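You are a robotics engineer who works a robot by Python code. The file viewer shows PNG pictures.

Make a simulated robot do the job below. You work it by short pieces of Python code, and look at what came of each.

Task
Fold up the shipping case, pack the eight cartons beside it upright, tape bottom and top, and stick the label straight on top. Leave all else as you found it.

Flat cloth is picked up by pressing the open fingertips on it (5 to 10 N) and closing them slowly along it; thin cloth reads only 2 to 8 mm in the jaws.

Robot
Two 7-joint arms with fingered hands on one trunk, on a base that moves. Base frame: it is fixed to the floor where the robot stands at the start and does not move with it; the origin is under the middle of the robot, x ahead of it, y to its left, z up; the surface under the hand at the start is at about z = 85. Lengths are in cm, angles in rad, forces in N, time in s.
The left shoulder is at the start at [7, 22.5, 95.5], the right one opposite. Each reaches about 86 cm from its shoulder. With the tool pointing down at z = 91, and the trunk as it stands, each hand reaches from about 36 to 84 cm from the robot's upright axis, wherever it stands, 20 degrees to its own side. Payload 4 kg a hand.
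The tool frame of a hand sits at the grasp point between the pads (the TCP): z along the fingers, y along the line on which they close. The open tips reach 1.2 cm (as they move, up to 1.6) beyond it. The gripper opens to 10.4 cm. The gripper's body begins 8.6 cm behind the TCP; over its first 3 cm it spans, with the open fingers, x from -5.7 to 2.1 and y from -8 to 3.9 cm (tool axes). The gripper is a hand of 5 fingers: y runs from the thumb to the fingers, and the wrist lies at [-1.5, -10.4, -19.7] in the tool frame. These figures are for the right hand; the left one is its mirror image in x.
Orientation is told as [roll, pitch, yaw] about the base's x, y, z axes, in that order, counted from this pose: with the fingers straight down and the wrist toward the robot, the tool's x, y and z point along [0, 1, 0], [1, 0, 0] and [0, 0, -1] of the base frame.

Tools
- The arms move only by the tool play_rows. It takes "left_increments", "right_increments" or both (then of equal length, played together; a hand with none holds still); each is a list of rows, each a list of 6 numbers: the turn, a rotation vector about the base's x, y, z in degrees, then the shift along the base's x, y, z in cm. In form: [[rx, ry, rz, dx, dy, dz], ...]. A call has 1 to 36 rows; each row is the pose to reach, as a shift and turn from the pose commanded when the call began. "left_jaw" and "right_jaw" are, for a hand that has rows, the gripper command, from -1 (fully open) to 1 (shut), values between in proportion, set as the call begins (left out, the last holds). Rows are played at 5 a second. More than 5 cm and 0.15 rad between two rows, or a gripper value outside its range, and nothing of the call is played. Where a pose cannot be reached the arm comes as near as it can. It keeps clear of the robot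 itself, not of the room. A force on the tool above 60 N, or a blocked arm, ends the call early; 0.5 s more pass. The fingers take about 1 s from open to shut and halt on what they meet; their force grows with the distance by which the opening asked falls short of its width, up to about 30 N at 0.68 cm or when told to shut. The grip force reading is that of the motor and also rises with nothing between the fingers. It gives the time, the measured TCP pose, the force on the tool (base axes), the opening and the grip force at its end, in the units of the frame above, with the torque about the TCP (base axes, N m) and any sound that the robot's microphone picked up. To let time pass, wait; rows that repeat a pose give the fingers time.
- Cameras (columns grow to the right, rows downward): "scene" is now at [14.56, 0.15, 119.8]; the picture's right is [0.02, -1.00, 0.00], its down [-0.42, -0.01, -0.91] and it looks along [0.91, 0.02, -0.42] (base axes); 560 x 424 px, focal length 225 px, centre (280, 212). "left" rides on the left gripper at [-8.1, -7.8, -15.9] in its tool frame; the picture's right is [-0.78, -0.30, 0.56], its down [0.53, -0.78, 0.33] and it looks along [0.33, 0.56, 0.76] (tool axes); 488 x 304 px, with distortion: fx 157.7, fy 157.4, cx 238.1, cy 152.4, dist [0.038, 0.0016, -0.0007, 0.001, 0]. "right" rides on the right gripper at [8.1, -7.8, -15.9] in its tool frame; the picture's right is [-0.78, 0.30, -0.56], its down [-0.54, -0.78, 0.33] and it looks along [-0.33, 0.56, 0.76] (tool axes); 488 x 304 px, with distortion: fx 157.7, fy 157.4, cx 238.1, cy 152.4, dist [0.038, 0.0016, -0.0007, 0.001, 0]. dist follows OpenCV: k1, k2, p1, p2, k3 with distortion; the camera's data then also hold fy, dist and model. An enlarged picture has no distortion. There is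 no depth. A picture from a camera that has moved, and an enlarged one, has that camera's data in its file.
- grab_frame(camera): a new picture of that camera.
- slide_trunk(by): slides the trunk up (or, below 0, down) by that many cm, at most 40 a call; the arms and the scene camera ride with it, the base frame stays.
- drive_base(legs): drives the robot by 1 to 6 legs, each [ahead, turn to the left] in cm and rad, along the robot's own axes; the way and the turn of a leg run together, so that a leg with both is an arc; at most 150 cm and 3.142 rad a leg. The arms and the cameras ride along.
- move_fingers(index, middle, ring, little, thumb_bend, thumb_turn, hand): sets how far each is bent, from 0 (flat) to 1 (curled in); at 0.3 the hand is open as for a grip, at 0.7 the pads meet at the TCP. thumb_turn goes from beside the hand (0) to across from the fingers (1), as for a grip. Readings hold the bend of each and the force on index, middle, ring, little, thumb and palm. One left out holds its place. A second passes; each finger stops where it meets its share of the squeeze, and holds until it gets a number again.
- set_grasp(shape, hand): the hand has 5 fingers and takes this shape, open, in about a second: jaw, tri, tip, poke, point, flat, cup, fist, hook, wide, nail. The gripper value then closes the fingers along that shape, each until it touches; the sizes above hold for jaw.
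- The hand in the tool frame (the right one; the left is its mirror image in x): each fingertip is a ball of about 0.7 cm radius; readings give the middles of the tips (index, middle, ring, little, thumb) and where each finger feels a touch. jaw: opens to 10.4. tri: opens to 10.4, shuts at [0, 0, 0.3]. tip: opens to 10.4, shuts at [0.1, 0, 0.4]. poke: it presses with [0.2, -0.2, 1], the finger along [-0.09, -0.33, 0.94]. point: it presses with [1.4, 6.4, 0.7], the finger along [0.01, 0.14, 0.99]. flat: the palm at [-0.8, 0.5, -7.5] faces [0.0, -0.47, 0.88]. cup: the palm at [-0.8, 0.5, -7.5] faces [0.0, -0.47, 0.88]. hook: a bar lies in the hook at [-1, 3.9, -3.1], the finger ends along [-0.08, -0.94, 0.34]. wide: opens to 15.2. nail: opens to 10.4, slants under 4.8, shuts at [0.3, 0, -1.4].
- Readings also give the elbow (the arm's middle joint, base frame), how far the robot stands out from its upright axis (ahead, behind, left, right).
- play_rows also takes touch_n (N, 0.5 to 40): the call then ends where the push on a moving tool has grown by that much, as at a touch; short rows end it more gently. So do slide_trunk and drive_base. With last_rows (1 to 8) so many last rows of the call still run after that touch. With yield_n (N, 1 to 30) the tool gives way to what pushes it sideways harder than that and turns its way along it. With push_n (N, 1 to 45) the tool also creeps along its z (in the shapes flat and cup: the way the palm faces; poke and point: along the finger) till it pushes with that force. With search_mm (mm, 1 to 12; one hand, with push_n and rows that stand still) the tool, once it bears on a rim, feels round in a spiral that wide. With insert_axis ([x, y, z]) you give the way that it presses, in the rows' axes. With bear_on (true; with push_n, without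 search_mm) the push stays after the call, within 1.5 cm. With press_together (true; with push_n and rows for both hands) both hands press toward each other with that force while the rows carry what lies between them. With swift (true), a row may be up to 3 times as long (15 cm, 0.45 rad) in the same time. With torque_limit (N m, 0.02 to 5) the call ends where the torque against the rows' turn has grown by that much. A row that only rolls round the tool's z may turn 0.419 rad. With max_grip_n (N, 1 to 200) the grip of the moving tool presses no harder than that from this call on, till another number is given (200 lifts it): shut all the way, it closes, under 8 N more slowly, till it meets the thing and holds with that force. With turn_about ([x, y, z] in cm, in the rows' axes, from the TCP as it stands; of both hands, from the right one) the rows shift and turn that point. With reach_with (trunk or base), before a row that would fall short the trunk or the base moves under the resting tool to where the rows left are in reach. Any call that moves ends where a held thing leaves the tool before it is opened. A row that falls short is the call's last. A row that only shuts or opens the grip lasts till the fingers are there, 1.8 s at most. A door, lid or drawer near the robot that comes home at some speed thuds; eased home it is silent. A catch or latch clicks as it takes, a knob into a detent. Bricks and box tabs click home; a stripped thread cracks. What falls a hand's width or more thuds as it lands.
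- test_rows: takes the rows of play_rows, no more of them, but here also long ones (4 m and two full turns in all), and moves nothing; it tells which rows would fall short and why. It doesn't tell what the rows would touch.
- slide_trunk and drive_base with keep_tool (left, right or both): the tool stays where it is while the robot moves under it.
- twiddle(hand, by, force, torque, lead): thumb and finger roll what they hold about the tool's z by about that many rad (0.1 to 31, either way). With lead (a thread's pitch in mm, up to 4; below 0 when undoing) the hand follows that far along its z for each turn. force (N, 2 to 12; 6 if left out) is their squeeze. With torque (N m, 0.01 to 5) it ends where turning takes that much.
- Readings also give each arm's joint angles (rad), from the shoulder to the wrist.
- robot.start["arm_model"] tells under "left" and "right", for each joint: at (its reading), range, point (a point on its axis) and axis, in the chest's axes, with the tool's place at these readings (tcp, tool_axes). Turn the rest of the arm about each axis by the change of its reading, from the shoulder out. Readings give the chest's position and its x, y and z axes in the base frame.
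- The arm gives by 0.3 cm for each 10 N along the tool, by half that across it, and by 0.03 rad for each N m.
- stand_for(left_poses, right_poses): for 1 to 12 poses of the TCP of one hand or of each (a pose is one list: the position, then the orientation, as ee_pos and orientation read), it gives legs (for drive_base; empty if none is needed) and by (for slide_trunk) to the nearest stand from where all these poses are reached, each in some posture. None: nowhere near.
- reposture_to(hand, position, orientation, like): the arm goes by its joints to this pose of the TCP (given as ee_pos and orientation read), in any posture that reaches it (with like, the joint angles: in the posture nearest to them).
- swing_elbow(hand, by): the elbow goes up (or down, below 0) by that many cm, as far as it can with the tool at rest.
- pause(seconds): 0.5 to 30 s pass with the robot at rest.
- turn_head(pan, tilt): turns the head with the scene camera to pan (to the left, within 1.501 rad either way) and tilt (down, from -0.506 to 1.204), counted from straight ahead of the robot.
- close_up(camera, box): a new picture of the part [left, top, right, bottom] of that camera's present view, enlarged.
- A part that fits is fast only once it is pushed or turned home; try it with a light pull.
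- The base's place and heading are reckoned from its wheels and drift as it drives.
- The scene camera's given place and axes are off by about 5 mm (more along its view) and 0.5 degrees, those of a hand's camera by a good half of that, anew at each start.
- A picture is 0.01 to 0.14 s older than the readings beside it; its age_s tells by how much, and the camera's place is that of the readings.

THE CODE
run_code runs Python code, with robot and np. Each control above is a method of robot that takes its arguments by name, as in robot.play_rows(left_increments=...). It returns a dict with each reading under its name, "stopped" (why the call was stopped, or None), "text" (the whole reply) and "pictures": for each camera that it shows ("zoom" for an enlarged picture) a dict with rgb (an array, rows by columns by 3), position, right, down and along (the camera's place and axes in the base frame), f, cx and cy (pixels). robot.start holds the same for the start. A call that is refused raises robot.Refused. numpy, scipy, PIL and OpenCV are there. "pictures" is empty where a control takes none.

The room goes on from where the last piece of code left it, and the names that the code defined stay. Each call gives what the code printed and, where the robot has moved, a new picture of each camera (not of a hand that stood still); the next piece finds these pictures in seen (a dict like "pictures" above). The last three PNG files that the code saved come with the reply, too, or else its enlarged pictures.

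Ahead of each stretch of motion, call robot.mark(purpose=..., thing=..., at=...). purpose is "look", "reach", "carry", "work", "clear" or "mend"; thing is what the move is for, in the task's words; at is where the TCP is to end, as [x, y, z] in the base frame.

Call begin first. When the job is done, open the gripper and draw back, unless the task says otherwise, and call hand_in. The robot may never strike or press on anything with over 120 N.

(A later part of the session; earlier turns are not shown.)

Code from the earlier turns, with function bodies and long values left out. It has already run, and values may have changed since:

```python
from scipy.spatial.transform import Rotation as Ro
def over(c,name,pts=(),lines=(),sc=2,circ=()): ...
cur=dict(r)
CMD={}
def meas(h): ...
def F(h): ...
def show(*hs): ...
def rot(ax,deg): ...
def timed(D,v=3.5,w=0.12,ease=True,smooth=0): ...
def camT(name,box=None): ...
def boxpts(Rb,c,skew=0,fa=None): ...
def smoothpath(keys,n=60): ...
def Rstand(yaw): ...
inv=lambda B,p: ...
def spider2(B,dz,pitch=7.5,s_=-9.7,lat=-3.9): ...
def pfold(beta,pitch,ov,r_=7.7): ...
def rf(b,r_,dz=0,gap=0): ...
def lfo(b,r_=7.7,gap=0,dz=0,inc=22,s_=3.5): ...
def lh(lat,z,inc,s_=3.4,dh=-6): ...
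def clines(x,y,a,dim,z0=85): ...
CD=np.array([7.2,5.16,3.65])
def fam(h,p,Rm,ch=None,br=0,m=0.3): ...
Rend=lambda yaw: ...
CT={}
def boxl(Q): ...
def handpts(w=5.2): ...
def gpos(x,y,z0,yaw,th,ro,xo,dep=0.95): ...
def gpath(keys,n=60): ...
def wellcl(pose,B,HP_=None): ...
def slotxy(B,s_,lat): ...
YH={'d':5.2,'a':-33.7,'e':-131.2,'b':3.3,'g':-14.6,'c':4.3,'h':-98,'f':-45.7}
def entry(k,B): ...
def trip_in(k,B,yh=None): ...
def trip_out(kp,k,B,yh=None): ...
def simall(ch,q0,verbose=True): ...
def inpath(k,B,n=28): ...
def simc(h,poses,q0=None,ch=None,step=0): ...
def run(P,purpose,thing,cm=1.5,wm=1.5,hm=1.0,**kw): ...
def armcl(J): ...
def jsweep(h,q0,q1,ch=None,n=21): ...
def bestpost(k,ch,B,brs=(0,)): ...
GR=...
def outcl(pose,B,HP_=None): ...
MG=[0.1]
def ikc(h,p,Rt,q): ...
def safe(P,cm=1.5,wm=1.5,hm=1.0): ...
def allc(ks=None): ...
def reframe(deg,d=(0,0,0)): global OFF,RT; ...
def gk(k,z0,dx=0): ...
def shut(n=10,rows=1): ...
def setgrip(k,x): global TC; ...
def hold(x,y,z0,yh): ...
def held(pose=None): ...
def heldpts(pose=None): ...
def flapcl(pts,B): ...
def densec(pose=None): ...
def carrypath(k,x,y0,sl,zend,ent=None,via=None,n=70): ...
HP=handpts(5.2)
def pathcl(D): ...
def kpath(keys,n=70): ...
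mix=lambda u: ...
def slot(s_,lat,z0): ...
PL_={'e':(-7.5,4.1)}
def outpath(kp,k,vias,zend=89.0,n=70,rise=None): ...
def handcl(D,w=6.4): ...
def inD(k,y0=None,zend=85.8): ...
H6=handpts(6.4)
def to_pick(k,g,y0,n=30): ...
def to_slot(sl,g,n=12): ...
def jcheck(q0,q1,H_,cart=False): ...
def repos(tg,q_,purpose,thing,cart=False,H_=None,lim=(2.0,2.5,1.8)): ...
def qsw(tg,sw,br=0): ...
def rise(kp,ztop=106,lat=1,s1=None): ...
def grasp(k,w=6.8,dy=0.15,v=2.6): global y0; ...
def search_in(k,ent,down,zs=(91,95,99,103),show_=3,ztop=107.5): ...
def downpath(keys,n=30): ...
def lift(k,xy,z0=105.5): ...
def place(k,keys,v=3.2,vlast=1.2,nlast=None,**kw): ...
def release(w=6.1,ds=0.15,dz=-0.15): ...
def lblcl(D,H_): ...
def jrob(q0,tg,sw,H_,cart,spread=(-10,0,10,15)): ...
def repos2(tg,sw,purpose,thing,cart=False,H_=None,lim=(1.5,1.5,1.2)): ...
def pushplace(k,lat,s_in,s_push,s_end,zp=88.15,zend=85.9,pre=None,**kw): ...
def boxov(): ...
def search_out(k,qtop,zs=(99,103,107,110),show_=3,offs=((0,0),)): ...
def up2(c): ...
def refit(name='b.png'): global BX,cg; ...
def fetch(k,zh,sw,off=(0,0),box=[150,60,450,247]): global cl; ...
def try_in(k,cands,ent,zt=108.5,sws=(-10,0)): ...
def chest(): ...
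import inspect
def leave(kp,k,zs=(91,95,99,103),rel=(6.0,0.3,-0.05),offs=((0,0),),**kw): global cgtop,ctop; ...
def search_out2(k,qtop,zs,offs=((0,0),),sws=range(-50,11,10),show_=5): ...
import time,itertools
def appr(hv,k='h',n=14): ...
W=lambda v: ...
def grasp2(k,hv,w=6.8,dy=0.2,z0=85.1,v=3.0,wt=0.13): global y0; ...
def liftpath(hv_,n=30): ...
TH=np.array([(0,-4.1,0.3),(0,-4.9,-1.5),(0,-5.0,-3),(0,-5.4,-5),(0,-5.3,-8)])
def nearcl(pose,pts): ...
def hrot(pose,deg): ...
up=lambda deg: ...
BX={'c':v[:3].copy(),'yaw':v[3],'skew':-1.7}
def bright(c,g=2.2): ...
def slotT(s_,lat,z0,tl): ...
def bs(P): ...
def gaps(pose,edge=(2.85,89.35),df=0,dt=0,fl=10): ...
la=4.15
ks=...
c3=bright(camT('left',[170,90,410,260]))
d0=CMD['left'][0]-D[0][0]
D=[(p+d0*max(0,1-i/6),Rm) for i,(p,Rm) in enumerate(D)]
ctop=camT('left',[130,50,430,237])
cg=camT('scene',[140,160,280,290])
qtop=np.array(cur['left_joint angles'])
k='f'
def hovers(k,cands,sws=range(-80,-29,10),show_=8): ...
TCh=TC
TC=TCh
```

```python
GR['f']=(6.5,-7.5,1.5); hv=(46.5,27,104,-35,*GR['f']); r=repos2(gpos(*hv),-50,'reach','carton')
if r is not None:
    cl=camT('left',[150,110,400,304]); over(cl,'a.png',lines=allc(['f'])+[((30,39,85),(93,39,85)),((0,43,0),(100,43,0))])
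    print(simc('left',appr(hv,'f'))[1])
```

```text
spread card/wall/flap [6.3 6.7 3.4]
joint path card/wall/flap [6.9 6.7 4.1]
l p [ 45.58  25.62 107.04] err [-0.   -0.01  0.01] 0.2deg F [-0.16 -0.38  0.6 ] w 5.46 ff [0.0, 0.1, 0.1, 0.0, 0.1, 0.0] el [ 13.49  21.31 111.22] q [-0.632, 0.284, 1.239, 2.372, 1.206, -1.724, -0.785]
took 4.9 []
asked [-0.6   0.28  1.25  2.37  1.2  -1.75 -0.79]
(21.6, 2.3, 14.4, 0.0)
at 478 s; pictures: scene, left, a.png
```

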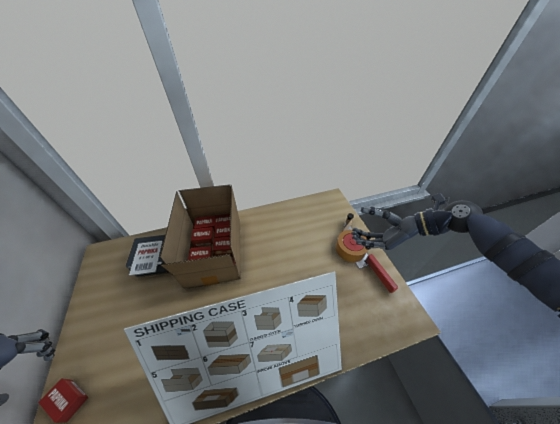

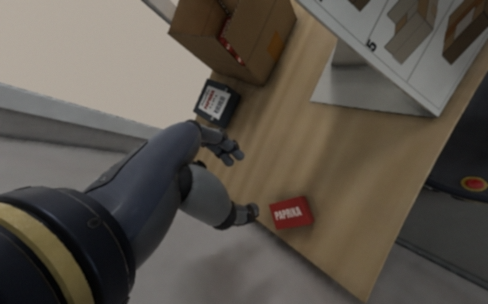

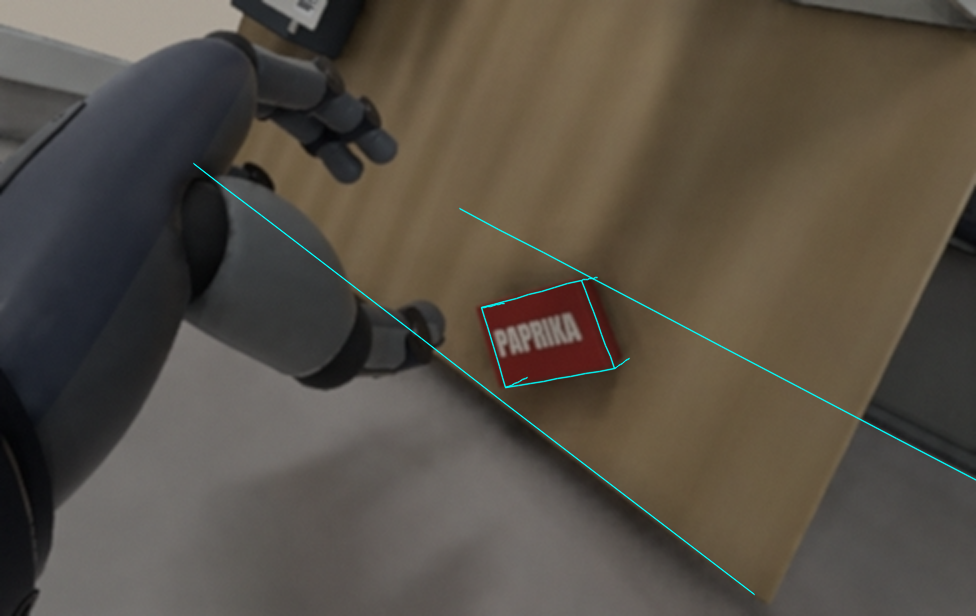

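```python
src=inspect.getsource(grasp2).replace("wm=2.5","wm=2.0"); exec(src)
r=grasp2('f',hv,w=6.7,z0=85.08)
if r is not None:
    c3=camT('left',[190,130,310,234]); over(c3,'a.png',lines=allc(['f']))
    TC=(TC[0]+[0,-0.3,0],TC[1]); MG[0]=0.1
    for hv_ in [(50,24,108,-25),(50,22,108.5,-20),(48,26,106,-30),(54,20,109,-15)]:
        q1,o1=simc('left',liftpath(hv_,16))
        for ent in ((5.0,-2.5,108.5),):
            print(hv_,ent,o1,[jrob(q1,slot(*ent),sw,HP,True) for sw in (-10,0)])
```

```text
[(93.9, 0.04), (92.6, 0.0), (91.4, 0.0), (90.3, 0.0), (89.2, 0.0), (88.1, 0.0)]
left 0.1 card/wall/hand/err (21.5, 2.4, 15.0, 0.0) q_end [-0.62  0.15  1.05  1.83  1.11 -1.41 -1.5 ] 
l p [43.14 30.7  87.98] err [ 0.06 -0.03 -0.13] 0.3deg F [-0.27  0.24  0.8 ] w 6.62 ff [0.0, 0.0, 0.0, 0.0, 0.0, 0.0] el [ 12.11  17.04 109.65] q [-0.614, 0.15, 1.044, 1.827, 1.107, -1.414, -1.492]
l p [43.14 30.69 88.16] err [ 0.06 -0.04  0.05] 0.2deg F [-0.65 -1.02  0.1 ] w 4.49 ff [6.7, 6.4, 0.0, 0.0, 12.9, 0.0] el [ 12.11  17.04 109.65] q [-0.614, 0.15, 1.044, 1.831, 1.107, -1.414, -1.492]
grip 14.1 4.49 [[-0.95, 3.05, 0.36], [0.8, 3.02, 0.46], [-0.02, -3.25, 0.28]]
shift 0.16 depth [1.31 1.19 0.4 ]
TC [ 0.15 -1.63  3.16] yh -45.71818796031684
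(50, 24, 108, -25) (5.0, -2.5, 108.5) (20.9, 2.4, 13.5, 0.0) [array([ 6.7, 10.2,  2.8]), array([ 5.5, 10.2,  3.7])]
(50, 22, 108.5, -20) (5.0, -2.5, 108.5) (20.2, 2.4, 11.9, 1.9) [array([7.3, 8. , 2. ]), array([6.7, 8. , 2.9])]
(48, 26, 106, -30) (5.0, -2.5, 108.5) (21.5, 2.4, 13.9, 0.0) [array([ 5.3, 10.7,  1.5]), array([ 4. , 10.7,  2.4])]
(54, 20, 109, -15) (5.0, -2.5, 108.5) (17.5, 2.4, 10.5, 1.2) [array([8.6, 7.6, 3.4]), array([7.9, 7.6, 3.6])]
at 482 s; pictures: scene, left, a.png
```

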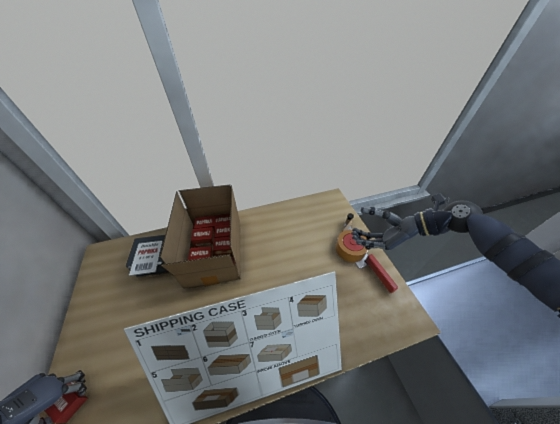

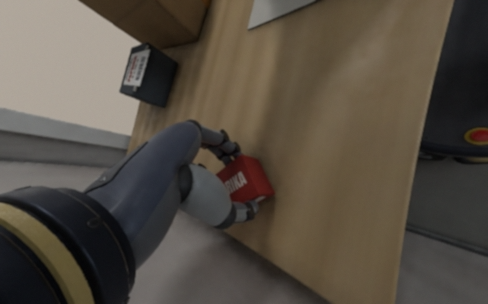

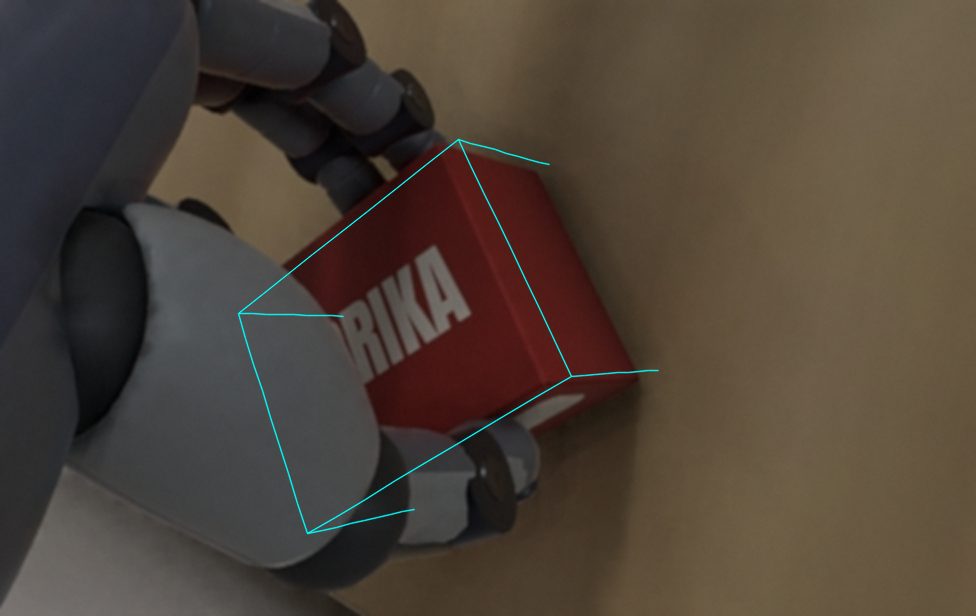

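```python
TC=(TC[0]+[0,-0.15,0],TC[1])
r=run(timed({'left':liftpath((50.5,24,108,-25))},v=3.8,w=0.14),'carry','carton into the case',wm=2.0)
if r is not None and not r['stopped'] and cur['left_width']>4:
    r=repos2(slot(5.0,-2.8,108.5),0,'carry','carton into the case',True,HP)
    if r is not None:
        ctop=bright(camT('left',[190,90,400,290])); over(ctop,'a.png',lines=boxov()+clines(*held()[0][:2],BX['yaw']-1,CD,held()[0][2]))
        print(inv(BX,held()[0]))
        cg=camT('scene',[140,160,280,290]); over(cg,'b.png',lines=boxpts(Rstand(BX['yaw']),BX['c'],BX['skew'],{('x+',1):-10})[1])
```

```text
left 0.1 card/wall/hand/err (20.5, 2.4, 13.5, 0.0) q_end [-0.53  0.46  1.12  2.48  1.1  -1.79 -0.36] 
l p [ 49.57  22.16 111.15] err [-0.18  0.11 -0.01] 0.2deg F [ 0.27 -0.24 -0.6 ] w 4.53 ff [6.7, 6.3, 0.0, 0.0, 13.0, 0.0] el [ 17.04  26.13 113.05] q [-0.611, 0.475, 1.129, 2.487, 1.127, -1.712, -0.328]
spread card/wall/flap [6.2 9.  3.1]
joint path card/wall/flap [7.5 9.  3.7]
l p [ 72.45  -5.04 111.74] err [ 0.   -0.07  0.08] 0.1deg F [-0.01 -0.1  -0.1 ] w 4.52 ff [5.9, 6.9, 0.0, 0.1, 12.7, 0.0] el [ 54.03  24.65 133.66] q [1.41, 0.97, -1.504, 1.97, 0.929, -1.422, 1.122]
took 4.8 []
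asked [ 1.45  0.97 -1.57  1.97  0.93 -1.4   1.15]
[ 5.07 -2.74 18.13]
at 488 s; pictures: scene, left, a.png, b.png
```

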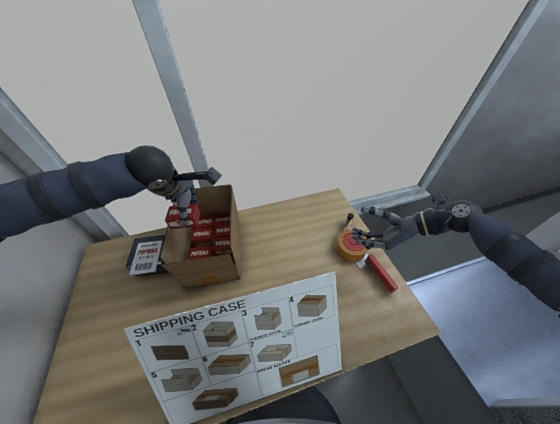

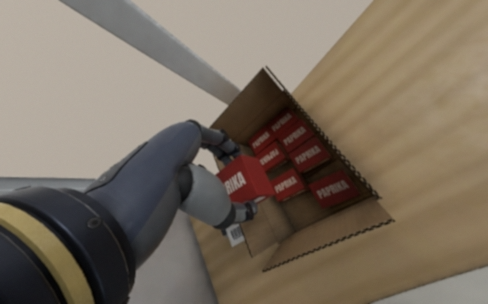

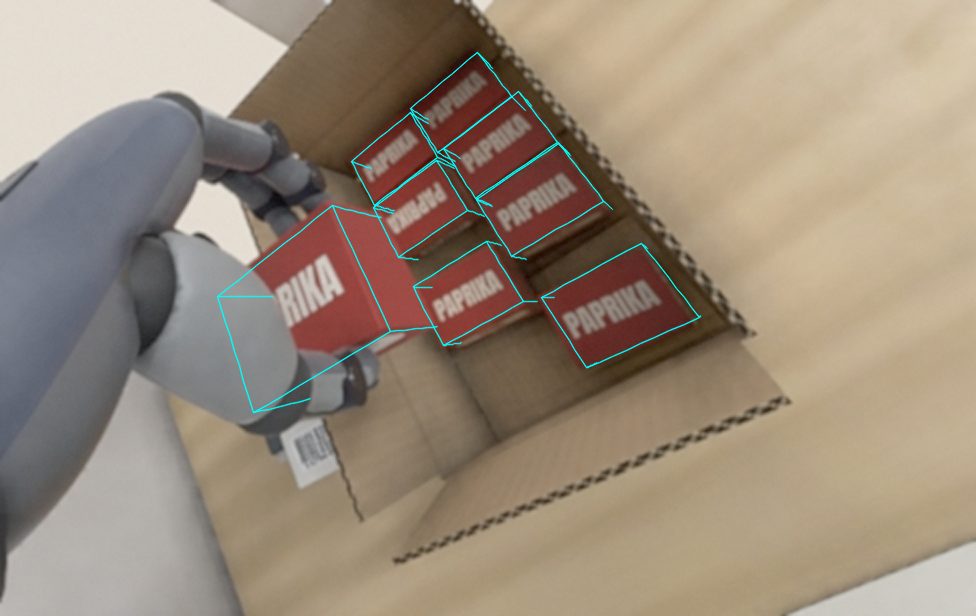

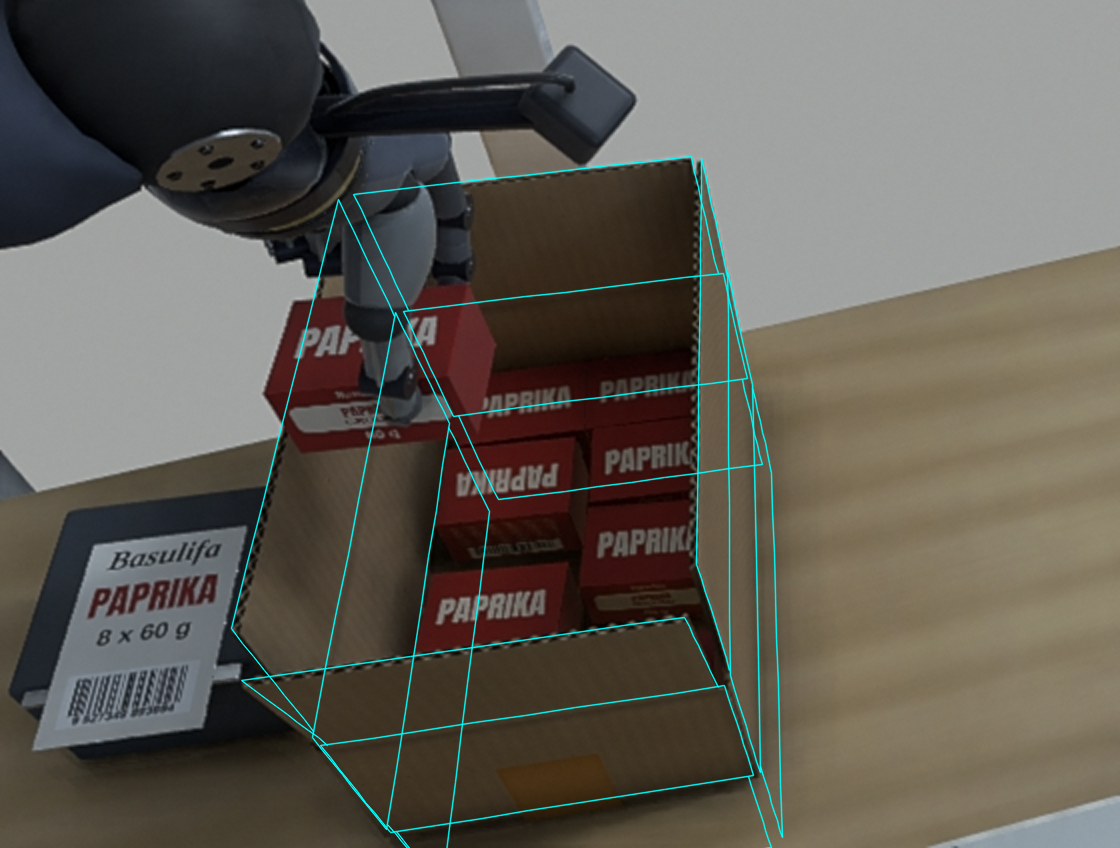

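```python
def slotTR(s_,lat,z0,tl,ro=0):
    p,Rm=slotT(s_,lat,z0,tl); c=np.r_[slotxy(BX,s_,lat),z0+1.8]; ax=rot('z',BX['yaw']-90)@[1.,0,0]
    Rr=Ro.from_rotvec(-ax*np.radians(ro)).as_matrix()
    return (c+Rr@(p-c)+[0,0,3.6*abs(np.sin(np.radians(ro)))],Rr@Rm)
for ro in (0,2,4):
  for s_,z_,tl in ((7.2,95,6),(8.75,89.5,8),(5.45,88.3,8),(8.8,86.0,8)):
    d=slotTR(s_,-4.3,z_,tl,ro); print(ro,s_,z_,gaps(d),wellcl(d,BX)[2:].round(1),'cart',round(flapcl(densec(d),BX),1))
```

```text
0 7.2 95 fing 1.35 thumb 1.4 flap 0 farbottom 4.78 zmin 94.99 [1.8 7.9] cart 1.1
0 8.75 89.5 fing 2.95 thumb 0.0 flap 0 farbottom 6.45 zmin 89.49 [1.8 4.1] cart 1.1
0 5.45 88.3 fing -0.35 thumb 3.4 flap 0 farbottom 3.15 zmin 88.29 [1.8 2.9] cart 1.1
0 8.8 86.0 fing 0.54 thumb 0.1 flap 10 farbottom 6.50 zmin 85.99 [1.8 0.6] cart 1.1
2 7.2 95 fing 1.35 thumb 1.4 flap 0 farbottom 4.79 zmin 95.00 [1.6 8.2] cart 1.0
2 8.75 89.5 fing 2.95 thumb 0.0 flap 0 farbottom 6.45 zmin 89.50 [1.6 4.7] cart 1.0
2 5.45 88.3 fing -0.35 thumb 3.4 flap 0 farbottom 3.15 zmin 88.30 [1.6 3.5] cart 1.0
2 8.8 86.0 fing 0.66 thumb 0.1 flap 9 farbottom 6.50 zmin 86.00 [1.6 1.2] cart 1.0
4 7.2 95 fing 1.35 thumb 1.4 flap 0 farbottom 4.79 zmin 95.00 [1.4 8.5] cart 0.9
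4 8.75 89.5 fing 2.95 thumb 0.0 flap 0 farbottom 6.45 zmin 89.50 [1.4 5.3] cart 0.9
4 5.45 88.3 fing -0.35 thumb 3.4 flap 0 farbottom 3.15 zmin 88.30 [1.4 4.2] cart 0.9
4 8.8 86.0 fing 0.77 thumb 0.1 flap 8 farbottom 6.50 zmin 86.00 [1.4 2. ] cart 0.9
at 488 s; pictures: none, as the robot has not moved
```

```python
la=-4.3; s0,l0=inv(BX,held(CMD['left'])[0])[:2]
D=[slotTR(*k_) for k_ in smoothpath([(5.0,-2.8,108.5,0,0),(6.0,-3.7,101,3,0.5),(7.3,la,95,7,1.5),(8.2,la,91.5,8,1.5)],30)]
r=run(timed({'left':D},v=3.4),'carry','carton into the case',wm=2.5)
if r is not None and not r['stopped'] and abs(F('left')[2])<3:
    ks=[(8.5,90.6),(8.65,89.7),(8.65,88.9),(8.45,88.35),(7.7,88.3),(6.9,88.3),(6.1,88.3),(5.45,88.3),(5.45,88.3),(6.3,88.3),(7.4,88.3),(8.3,88.1),(8.6,87.4),(8.6,86.7),(8.6,86.0)]
    r=run({'left':[slotTR(s_,la,z_,8,1.5) for s_,z_ in ks]},'carry','carton into the case',wm=2.5,touch_n=8)
print(gaps(meas('left')),cur['left_touch'])
PL_['c']=(0.3,-4.2)
cg=camT('scene',[140,160,280,290]); over(cg,'b.png',lines=boxpts(Rstand(BX['yaw']),BX['c'],BX['skew'],{('x+',1):-10})[1])
c3=bright(camT('left',[170,90,410,260])); over(c3,'a.png',lines=boxov())
```

```text
left 0.1 card/wall/hand/err (11.4, 10.3, 15.2, 0.0) q_end [ 1.14  0.94 -1.63  1.8   0.79 -1.14  1.17] 
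l p [69.45 -3.17 95.14] err [-0.06 -0.21  0.02] 0.3deg F [-0.32  0.55 -1.2 ] w 4.45 ff [6.3, 6.9, 0.1, 0.1, 13.1, 0.0] el [ 52.9   24.13 127.42] q [1.108, 0.934, -1.604, 1.796, 0.778, -1.145, 1.161]
left 0.1 card/wall/hand/err (8.7, 11.0, 14.9, 0.0) q_end [ 1.02  0.88 -1.64  1.69  0.69 -1.05  1.2 ] 
l p [69.18 -2.96 89.77] err [ 0.07 -0.06  0.15] 0.3deg F [-0.89  0.13  0.4 ] w 4.42 ff [6.3, 7.5, 0.0, 0.1, 13.1, 0.0] el [ 52.58  23.18 125.07] q [1.028, 0.883, -1.642, 1.695, 0.696, -1.047, 1.201]
fing 0.43 thumb 0.3 flap 8 farbottom 6.19 zmin 86.13 [[-0.71, 2.53, 0.39], [0.91, 2.5, 0.38], None, None, [0.0, -2.69, 0.3]]
at 495 s; pictures: scene, left, b.png, a.png
```

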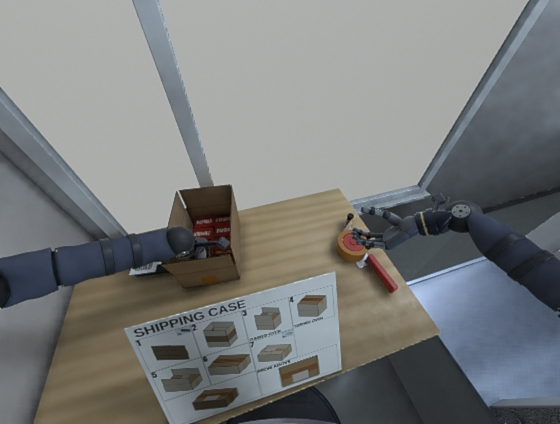

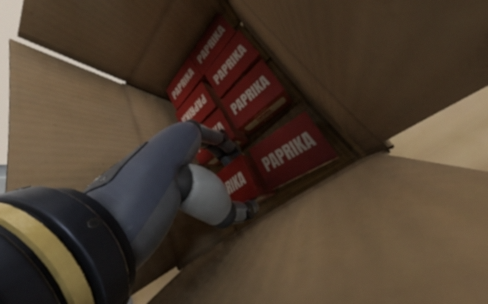

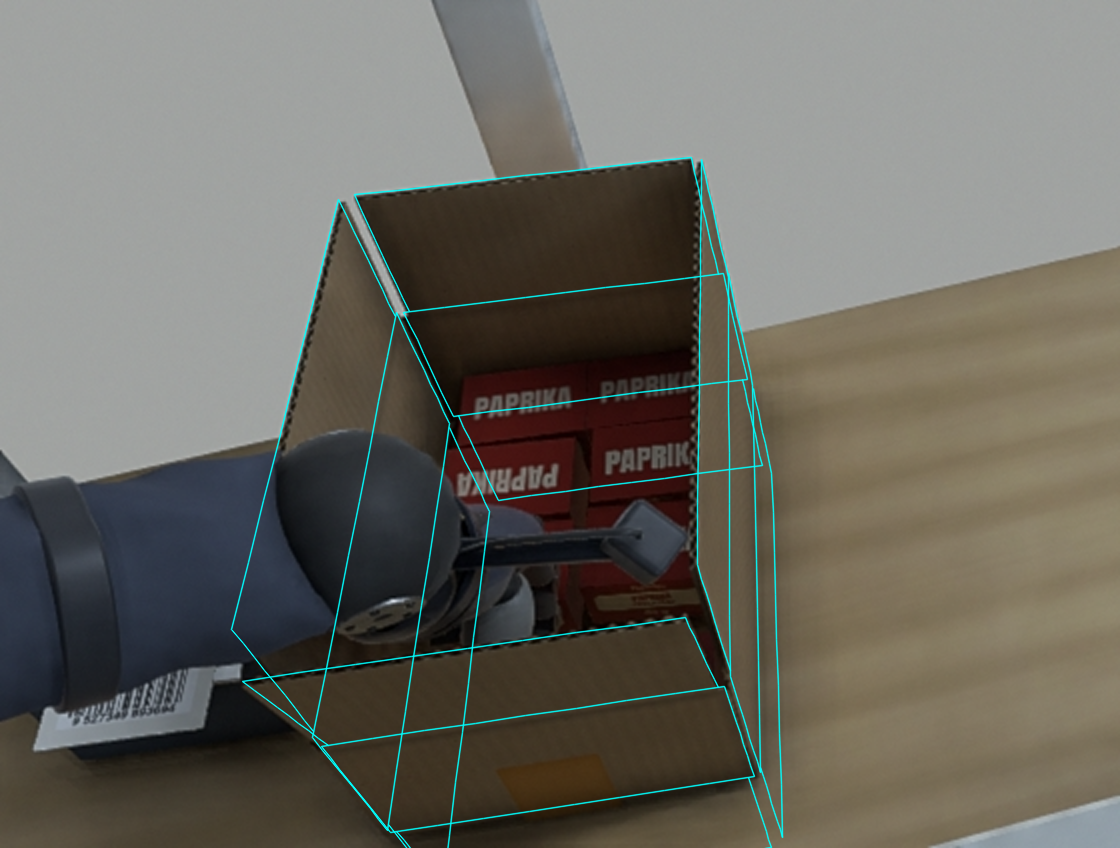

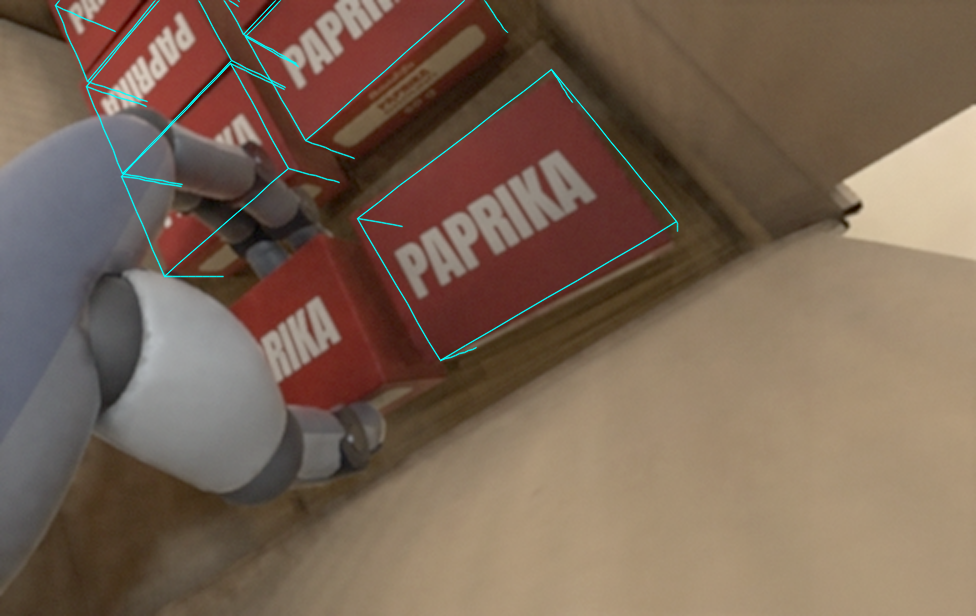

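```python
PL_['f']=(8.8,-4.3)
r=release(5.5,0.12,0.15); show('left')
D=[slotTR(*k_) for k_ in smoothpath([(8.7,la,86.3,8,1.5),(8.5,la,88.5,8,1.5),(7.2,-3.8,95,7,1.5),(5.0,-2.5,106,4,1.5)],30)]
d0=CMD['left'][0]-D[0][0]; D=[(p+d0*max(0,1-i/6),Rm) for i,(p,Rm) in enumerate(D)]
r=run(timed({'left':D},v=4.0,w=0.14),'clear','carton',wm=2.5)
ctop=bright(camT('left',[190,90,400,290])); over(ctop,'a.png')
cg=camT('scene',[140,160,280,290]); over(cg,'b.png',lines=boxpts(Rstand(BX['yaw']),BX['c'],BX['skew'],{('x+',1):-10})[1])
import types
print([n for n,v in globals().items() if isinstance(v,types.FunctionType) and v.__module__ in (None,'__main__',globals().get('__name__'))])
```

```text
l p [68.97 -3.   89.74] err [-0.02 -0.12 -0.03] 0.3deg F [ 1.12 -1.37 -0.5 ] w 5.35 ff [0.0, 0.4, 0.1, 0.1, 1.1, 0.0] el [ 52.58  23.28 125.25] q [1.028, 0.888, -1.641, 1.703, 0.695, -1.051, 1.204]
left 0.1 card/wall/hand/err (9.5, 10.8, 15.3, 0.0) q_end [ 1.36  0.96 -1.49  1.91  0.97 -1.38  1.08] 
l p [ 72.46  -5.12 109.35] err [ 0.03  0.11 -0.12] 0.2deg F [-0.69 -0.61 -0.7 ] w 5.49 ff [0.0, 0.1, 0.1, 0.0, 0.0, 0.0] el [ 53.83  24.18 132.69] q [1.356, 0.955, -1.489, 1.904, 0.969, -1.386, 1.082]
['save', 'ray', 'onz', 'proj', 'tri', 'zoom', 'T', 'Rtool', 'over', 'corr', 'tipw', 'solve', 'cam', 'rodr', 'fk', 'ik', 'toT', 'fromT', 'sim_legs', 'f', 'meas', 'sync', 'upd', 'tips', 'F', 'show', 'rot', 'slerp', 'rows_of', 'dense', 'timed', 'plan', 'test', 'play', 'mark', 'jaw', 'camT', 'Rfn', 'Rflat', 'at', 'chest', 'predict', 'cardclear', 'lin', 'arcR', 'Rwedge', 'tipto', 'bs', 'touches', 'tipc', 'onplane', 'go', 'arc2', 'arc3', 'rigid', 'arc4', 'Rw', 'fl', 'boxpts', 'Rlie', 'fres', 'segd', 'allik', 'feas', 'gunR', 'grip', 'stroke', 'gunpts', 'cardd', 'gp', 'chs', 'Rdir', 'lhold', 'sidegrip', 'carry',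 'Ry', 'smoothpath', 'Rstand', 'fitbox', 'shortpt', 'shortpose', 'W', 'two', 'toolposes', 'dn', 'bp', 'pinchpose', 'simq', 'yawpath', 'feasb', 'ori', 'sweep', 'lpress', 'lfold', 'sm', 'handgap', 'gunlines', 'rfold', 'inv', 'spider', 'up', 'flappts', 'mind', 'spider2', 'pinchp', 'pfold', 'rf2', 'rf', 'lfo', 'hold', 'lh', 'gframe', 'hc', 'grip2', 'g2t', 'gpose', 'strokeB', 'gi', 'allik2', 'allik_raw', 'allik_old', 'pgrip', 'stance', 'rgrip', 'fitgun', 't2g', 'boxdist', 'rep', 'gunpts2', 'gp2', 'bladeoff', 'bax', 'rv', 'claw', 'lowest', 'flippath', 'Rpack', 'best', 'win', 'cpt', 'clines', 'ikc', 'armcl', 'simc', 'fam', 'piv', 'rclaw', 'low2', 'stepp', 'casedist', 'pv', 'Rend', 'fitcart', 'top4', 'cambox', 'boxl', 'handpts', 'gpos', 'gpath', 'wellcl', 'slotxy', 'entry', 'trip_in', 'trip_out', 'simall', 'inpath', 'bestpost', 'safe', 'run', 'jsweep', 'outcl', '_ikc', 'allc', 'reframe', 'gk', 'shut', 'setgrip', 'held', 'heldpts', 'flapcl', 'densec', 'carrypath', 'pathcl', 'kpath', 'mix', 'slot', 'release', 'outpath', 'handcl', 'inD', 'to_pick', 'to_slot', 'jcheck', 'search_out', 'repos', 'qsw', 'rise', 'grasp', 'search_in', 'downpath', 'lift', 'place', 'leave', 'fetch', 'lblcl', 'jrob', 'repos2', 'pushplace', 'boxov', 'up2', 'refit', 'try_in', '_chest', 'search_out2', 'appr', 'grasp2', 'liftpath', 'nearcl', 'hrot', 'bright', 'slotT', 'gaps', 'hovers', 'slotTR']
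at 499 s; pictures: scene, left, a.png, b.png
```

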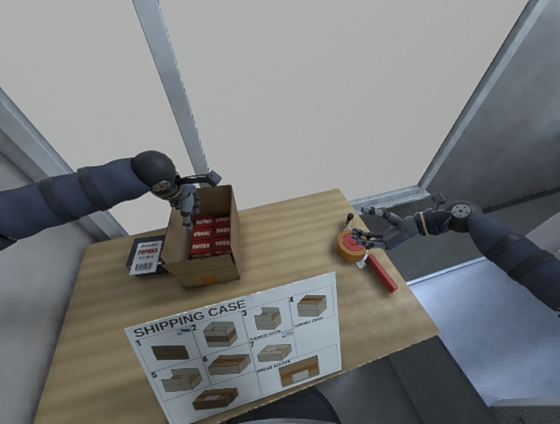

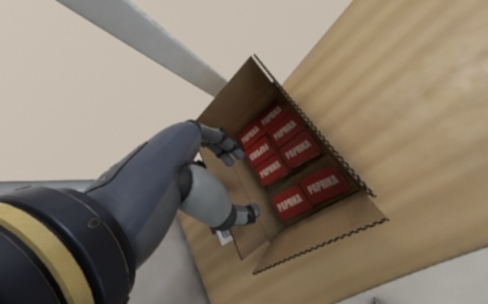

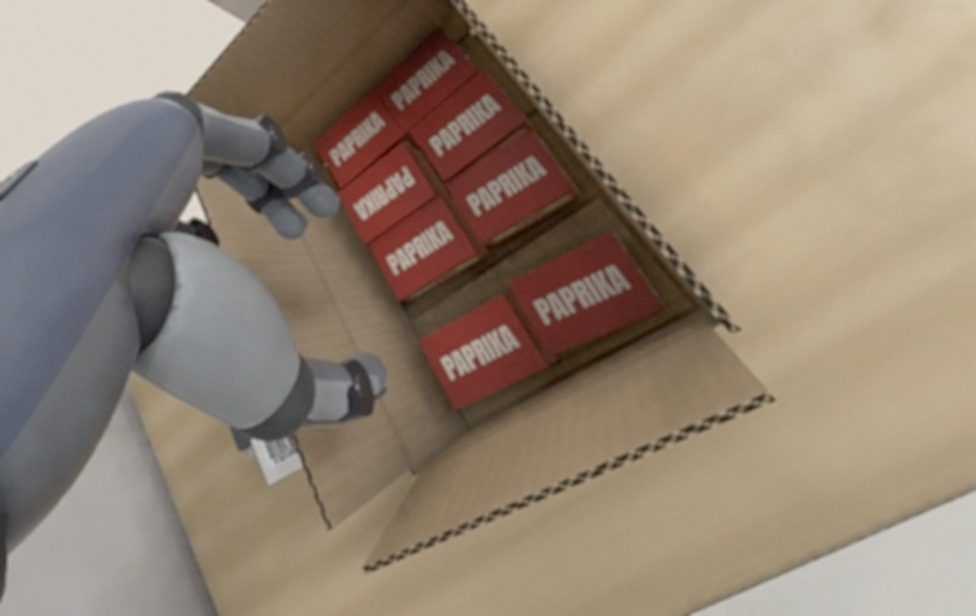

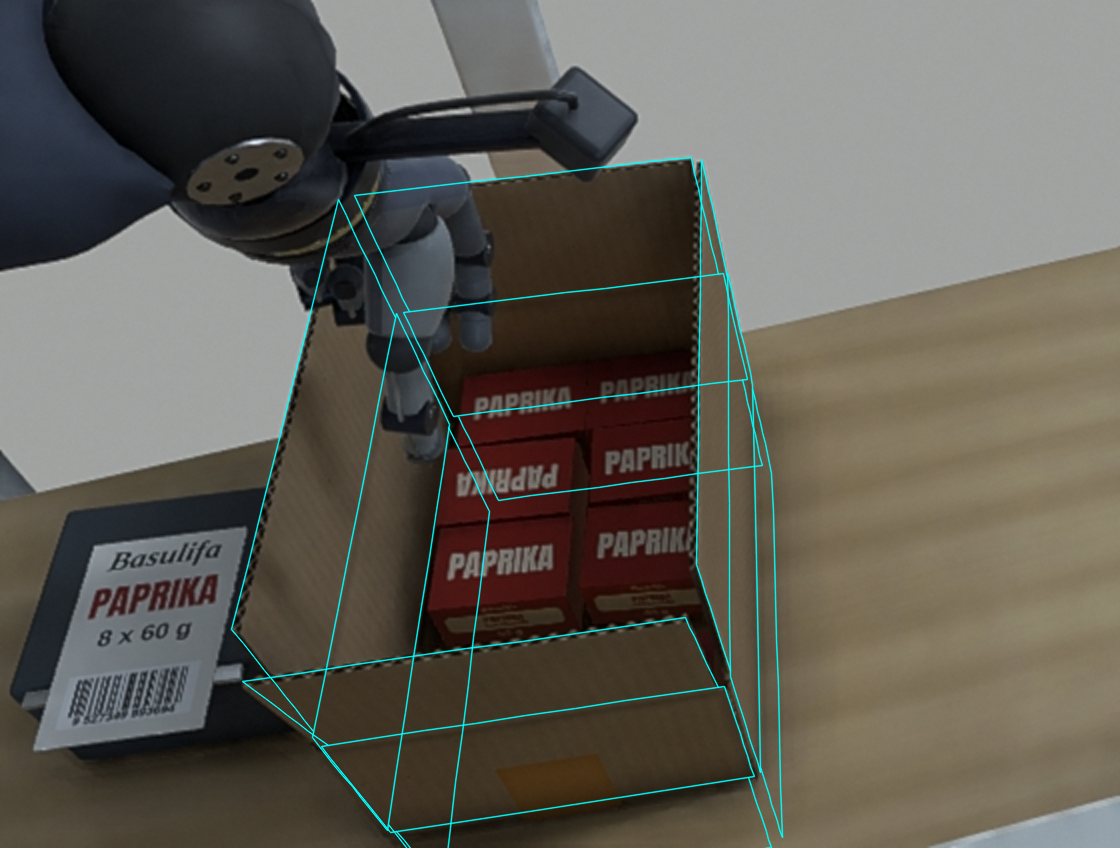

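```python
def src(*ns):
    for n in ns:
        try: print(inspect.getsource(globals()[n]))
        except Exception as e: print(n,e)
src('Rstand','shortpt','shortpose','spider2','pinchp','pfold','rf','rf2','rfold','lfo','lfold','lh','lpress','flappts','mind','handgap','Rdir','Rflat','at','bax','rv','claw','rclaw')
```

```text
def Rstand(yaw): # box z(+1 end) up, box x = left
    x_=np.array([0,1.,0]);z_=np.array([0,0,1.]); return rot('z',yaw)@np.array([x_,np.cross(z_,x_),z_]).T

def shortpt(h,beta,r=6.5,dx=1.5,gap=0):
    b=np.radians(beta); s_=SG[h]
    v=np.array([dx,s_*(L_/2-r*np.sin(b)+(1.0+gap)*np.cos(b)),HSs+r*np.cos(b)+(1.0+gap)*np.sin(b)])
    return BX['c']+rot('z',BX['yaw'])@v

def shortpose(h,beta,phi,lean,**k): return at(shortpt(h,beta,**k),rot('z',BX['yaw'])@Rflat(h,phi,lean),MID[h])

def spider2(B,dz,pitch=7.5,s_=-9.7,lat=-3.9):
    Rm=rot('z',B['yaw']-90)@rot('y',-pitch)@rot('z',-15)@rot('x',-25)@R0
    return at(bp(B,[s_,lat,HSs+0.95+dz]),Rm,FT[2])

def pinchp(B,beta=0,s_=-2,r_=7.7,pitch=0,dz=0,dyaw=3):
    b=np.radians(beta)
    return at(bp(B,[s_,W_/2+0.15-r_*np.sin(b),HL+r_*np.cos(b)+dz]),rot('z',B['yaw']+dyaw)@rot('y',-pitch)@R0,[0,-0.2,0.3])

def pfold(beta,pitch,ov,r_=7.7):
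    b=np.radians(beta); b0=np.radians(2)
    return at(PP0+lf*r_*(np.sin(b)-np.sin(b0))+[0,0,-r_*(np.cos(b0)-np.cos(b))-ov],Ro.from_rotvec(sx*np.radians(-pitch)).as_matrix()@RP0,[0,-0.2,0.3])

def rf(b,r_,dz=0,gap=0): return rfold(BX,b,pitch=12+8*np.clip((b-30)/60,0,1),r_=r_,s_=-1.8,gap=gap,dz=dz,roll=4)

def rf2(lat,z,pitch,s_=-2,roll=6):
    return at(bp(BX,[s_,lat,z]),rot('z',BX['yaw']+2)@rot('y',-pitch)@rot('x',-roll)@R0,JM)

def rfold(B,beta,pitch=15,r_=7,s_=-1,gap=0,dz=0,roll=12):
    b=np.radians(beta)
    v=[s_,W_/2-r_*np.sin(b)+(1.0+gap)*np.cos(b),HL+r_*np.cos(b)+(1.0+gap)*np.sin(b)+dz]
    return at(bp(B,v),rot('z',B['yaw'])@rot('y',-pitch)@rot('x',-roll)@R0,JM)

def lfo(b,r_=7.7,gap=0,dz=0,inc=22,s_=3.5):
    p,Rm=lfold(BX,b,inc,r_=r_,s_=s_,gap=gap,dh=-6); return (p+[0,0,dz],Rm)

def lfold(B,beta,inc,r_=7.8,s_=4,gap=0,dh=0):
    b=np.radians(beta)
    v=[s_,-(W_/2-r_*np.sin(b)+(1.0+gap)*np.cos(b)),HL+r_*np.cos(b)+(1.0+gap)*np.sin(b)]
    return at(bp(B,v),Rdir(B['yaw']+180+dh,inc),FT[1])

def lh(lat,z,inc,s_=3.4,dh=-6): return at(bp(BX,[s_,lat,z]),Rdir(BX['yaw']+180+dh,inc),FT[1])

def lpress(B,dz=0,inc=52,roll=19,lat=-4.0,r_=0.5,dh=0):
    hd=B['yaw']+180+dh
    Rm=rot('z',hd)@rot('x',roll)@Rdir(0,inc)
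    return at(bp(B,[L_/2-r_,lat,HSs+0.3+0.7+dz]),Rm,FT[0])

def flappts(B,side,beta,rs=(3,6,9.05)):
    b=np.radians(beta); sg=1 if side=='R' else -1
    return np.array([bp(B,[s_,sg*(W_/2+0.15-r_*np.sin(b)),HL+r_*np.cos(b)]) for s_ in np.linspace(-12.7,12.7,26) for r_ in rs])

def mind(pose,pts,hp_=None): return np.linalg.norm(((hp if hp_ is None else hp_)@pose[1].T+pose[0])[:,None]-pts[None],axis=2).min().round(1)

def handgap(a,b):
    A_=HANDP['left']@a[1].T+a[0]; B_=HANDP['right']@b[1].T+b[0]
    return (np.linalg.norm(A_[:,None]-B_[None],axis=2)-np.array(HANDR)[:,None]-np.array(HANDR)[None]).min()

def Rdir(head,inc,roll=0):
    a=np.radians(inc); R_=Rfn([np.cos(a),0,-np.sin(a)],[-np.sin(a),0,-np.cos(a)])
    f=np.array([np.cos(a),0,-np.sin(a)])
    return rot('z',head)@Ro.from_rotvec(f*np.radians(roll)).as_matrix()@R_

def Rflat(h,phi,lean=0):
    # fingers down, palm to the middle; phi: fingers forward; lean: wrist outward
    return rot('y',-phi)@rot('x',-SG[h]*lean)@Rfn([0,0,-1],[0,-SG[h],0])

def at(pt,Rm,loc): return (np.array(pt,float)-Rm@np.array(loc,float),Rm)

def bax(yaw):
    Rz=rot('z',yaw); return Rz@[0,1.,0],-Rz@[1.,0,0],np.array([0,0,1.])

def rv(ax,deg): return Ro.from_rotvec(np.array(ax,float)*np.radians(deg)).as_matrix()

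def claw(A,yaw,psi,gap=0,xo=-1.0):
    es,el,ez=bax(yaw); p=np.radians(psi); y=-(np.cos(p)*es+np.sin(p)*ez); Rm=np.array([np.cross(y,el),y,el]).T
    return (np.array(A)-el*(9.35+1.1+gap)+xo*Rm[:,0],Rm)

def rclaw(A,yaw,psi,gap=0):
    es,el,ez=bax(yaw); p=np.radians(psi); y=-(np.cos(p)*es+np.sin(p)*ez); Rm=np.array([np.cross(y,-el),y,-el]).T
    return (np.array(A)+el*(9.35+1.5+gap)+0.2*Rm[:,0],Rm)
at 499 s; pictures: none, as the robot has not moved
```

```python
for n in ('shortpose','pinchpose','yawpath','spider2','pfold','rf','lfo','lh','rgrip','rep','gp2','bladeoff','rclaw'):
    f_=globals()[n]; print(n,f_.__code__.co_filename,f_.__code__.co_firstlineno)
def piece(fn):
    print('-----',fn.__code__.co_filename); print(''.join(inspect.findsource(fn)[0]))
piece(spider2); piece(pfold); piece(rf); piece(lfo); piece(lh)
```

```text
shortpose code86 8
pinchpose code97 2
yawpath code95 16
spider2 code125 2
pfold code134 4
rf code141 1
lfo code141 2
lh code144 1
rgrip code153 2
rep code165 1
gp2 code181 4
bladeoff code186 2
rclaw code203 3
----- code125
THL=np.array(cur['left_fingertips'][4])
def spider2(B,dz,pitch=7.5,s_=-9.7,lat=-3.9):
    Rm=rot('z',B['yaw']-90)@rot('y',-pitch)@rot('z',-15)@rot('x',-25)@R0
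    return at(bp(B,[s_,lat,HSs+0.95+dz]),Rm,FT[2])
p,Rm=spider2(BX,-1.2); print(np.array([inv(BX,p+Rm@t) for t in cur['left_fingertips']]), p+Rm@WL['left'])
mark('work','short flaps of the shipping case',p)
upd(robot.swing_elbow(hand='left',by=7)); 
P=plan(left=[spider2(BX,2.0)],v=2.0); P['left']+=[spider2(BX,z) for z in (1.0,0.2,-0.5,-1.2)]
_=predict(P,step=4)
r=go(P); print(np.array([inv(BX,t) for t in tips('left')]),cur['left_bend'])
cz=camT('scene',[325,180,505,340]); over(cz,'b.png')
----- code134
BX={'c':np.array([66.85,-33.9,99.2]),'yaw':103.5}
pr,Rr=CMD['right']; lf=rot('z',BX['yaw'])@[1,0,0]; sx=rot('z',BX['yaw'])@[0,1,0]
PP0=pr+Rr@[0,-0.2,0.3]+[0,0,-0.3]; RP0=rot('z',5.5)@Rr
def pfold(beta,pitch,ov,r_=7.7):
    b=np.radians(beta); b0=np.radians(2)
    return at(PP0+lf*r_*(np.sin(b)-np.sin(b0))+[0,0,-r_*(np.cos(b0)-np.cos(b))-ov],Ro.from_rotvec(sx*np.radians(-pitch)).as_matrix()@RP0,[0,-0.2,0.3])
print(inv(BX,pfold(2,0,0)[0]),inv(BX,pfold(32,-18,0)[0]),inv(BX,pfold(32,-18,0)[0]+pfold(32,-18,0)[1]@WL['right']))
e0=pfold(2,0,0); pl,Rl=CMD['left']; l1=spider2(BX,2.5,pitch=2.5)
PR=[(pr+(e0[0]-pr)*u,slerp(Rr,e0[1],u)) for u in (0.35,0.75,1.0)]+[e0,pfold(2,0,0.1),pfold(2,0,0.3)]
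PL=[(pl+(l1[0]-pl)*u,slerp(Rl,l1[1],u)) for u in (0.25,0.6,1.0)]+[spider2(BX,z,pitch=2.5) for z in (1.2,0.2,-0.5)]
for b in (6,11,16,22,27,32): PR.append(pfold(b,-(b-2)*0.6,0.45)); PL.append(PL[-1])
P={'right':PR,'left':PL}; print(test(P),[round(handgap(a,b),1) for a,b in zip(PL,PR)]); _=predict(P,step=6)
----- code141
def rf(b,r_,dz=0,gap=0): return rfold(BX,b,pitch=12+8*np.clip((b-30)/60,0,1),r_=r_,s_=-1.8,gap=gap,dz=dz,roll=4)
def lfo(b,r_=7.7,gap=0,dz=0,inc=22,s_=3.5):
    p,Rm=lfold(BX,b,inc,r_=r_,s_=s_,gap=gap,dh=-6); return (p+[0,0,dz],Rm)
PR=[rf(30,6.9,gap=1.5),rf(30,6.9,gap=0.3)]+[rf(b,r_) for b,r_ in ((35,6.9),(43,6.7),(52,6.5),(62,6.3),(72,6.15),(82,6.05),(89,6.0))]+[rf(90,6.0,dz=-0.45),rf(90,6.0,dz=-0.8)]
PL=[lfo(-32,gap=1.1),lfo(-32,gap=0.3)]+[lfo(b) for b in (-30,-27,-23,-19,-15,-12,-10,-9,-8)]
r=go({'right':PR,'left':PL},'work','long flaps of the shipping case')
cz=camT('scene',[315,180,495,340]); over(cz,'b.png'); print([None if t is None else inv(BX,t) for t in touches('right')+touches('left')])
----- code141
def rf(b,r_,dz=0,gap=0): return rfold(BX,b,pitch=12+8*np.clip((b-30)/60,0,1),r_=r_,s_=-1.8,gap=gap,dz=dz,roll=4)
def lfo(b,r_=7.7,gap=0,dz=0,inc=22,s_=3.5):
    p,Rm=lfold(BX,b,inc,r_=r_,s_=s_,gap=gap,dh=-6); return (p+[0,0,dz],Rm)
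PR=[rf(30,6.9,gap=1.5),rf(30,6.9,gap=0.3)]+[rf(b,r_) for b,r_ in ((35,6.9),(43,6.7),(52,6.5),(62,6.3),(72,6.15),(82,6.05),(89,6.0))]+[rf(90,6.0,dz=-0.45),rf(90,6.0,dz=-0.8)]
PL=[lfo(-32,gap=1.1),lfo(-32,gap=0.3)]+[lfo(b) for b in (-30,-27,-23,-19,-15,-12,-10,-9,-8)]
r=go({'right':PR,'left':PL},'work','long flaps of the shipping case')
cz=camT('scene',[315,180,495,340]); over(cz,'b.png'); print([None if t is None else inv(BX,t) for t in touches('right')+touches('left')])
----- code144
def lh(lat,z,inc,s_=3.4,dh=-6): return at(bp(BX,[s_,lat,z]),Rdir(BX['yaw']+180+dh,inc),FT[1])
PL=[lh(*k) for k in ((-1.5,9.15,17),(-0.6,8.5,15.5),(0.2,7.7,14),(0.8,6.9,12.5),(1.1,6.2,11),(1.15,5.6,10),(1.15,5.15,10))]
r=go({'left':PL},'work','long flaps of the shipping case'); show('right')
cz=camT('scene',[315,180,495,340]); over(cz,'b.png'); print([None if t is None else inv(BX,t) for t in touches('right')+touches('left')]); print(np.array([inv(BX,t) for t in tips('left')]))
at 499 s; pictures: none, as the robot has not moved
```

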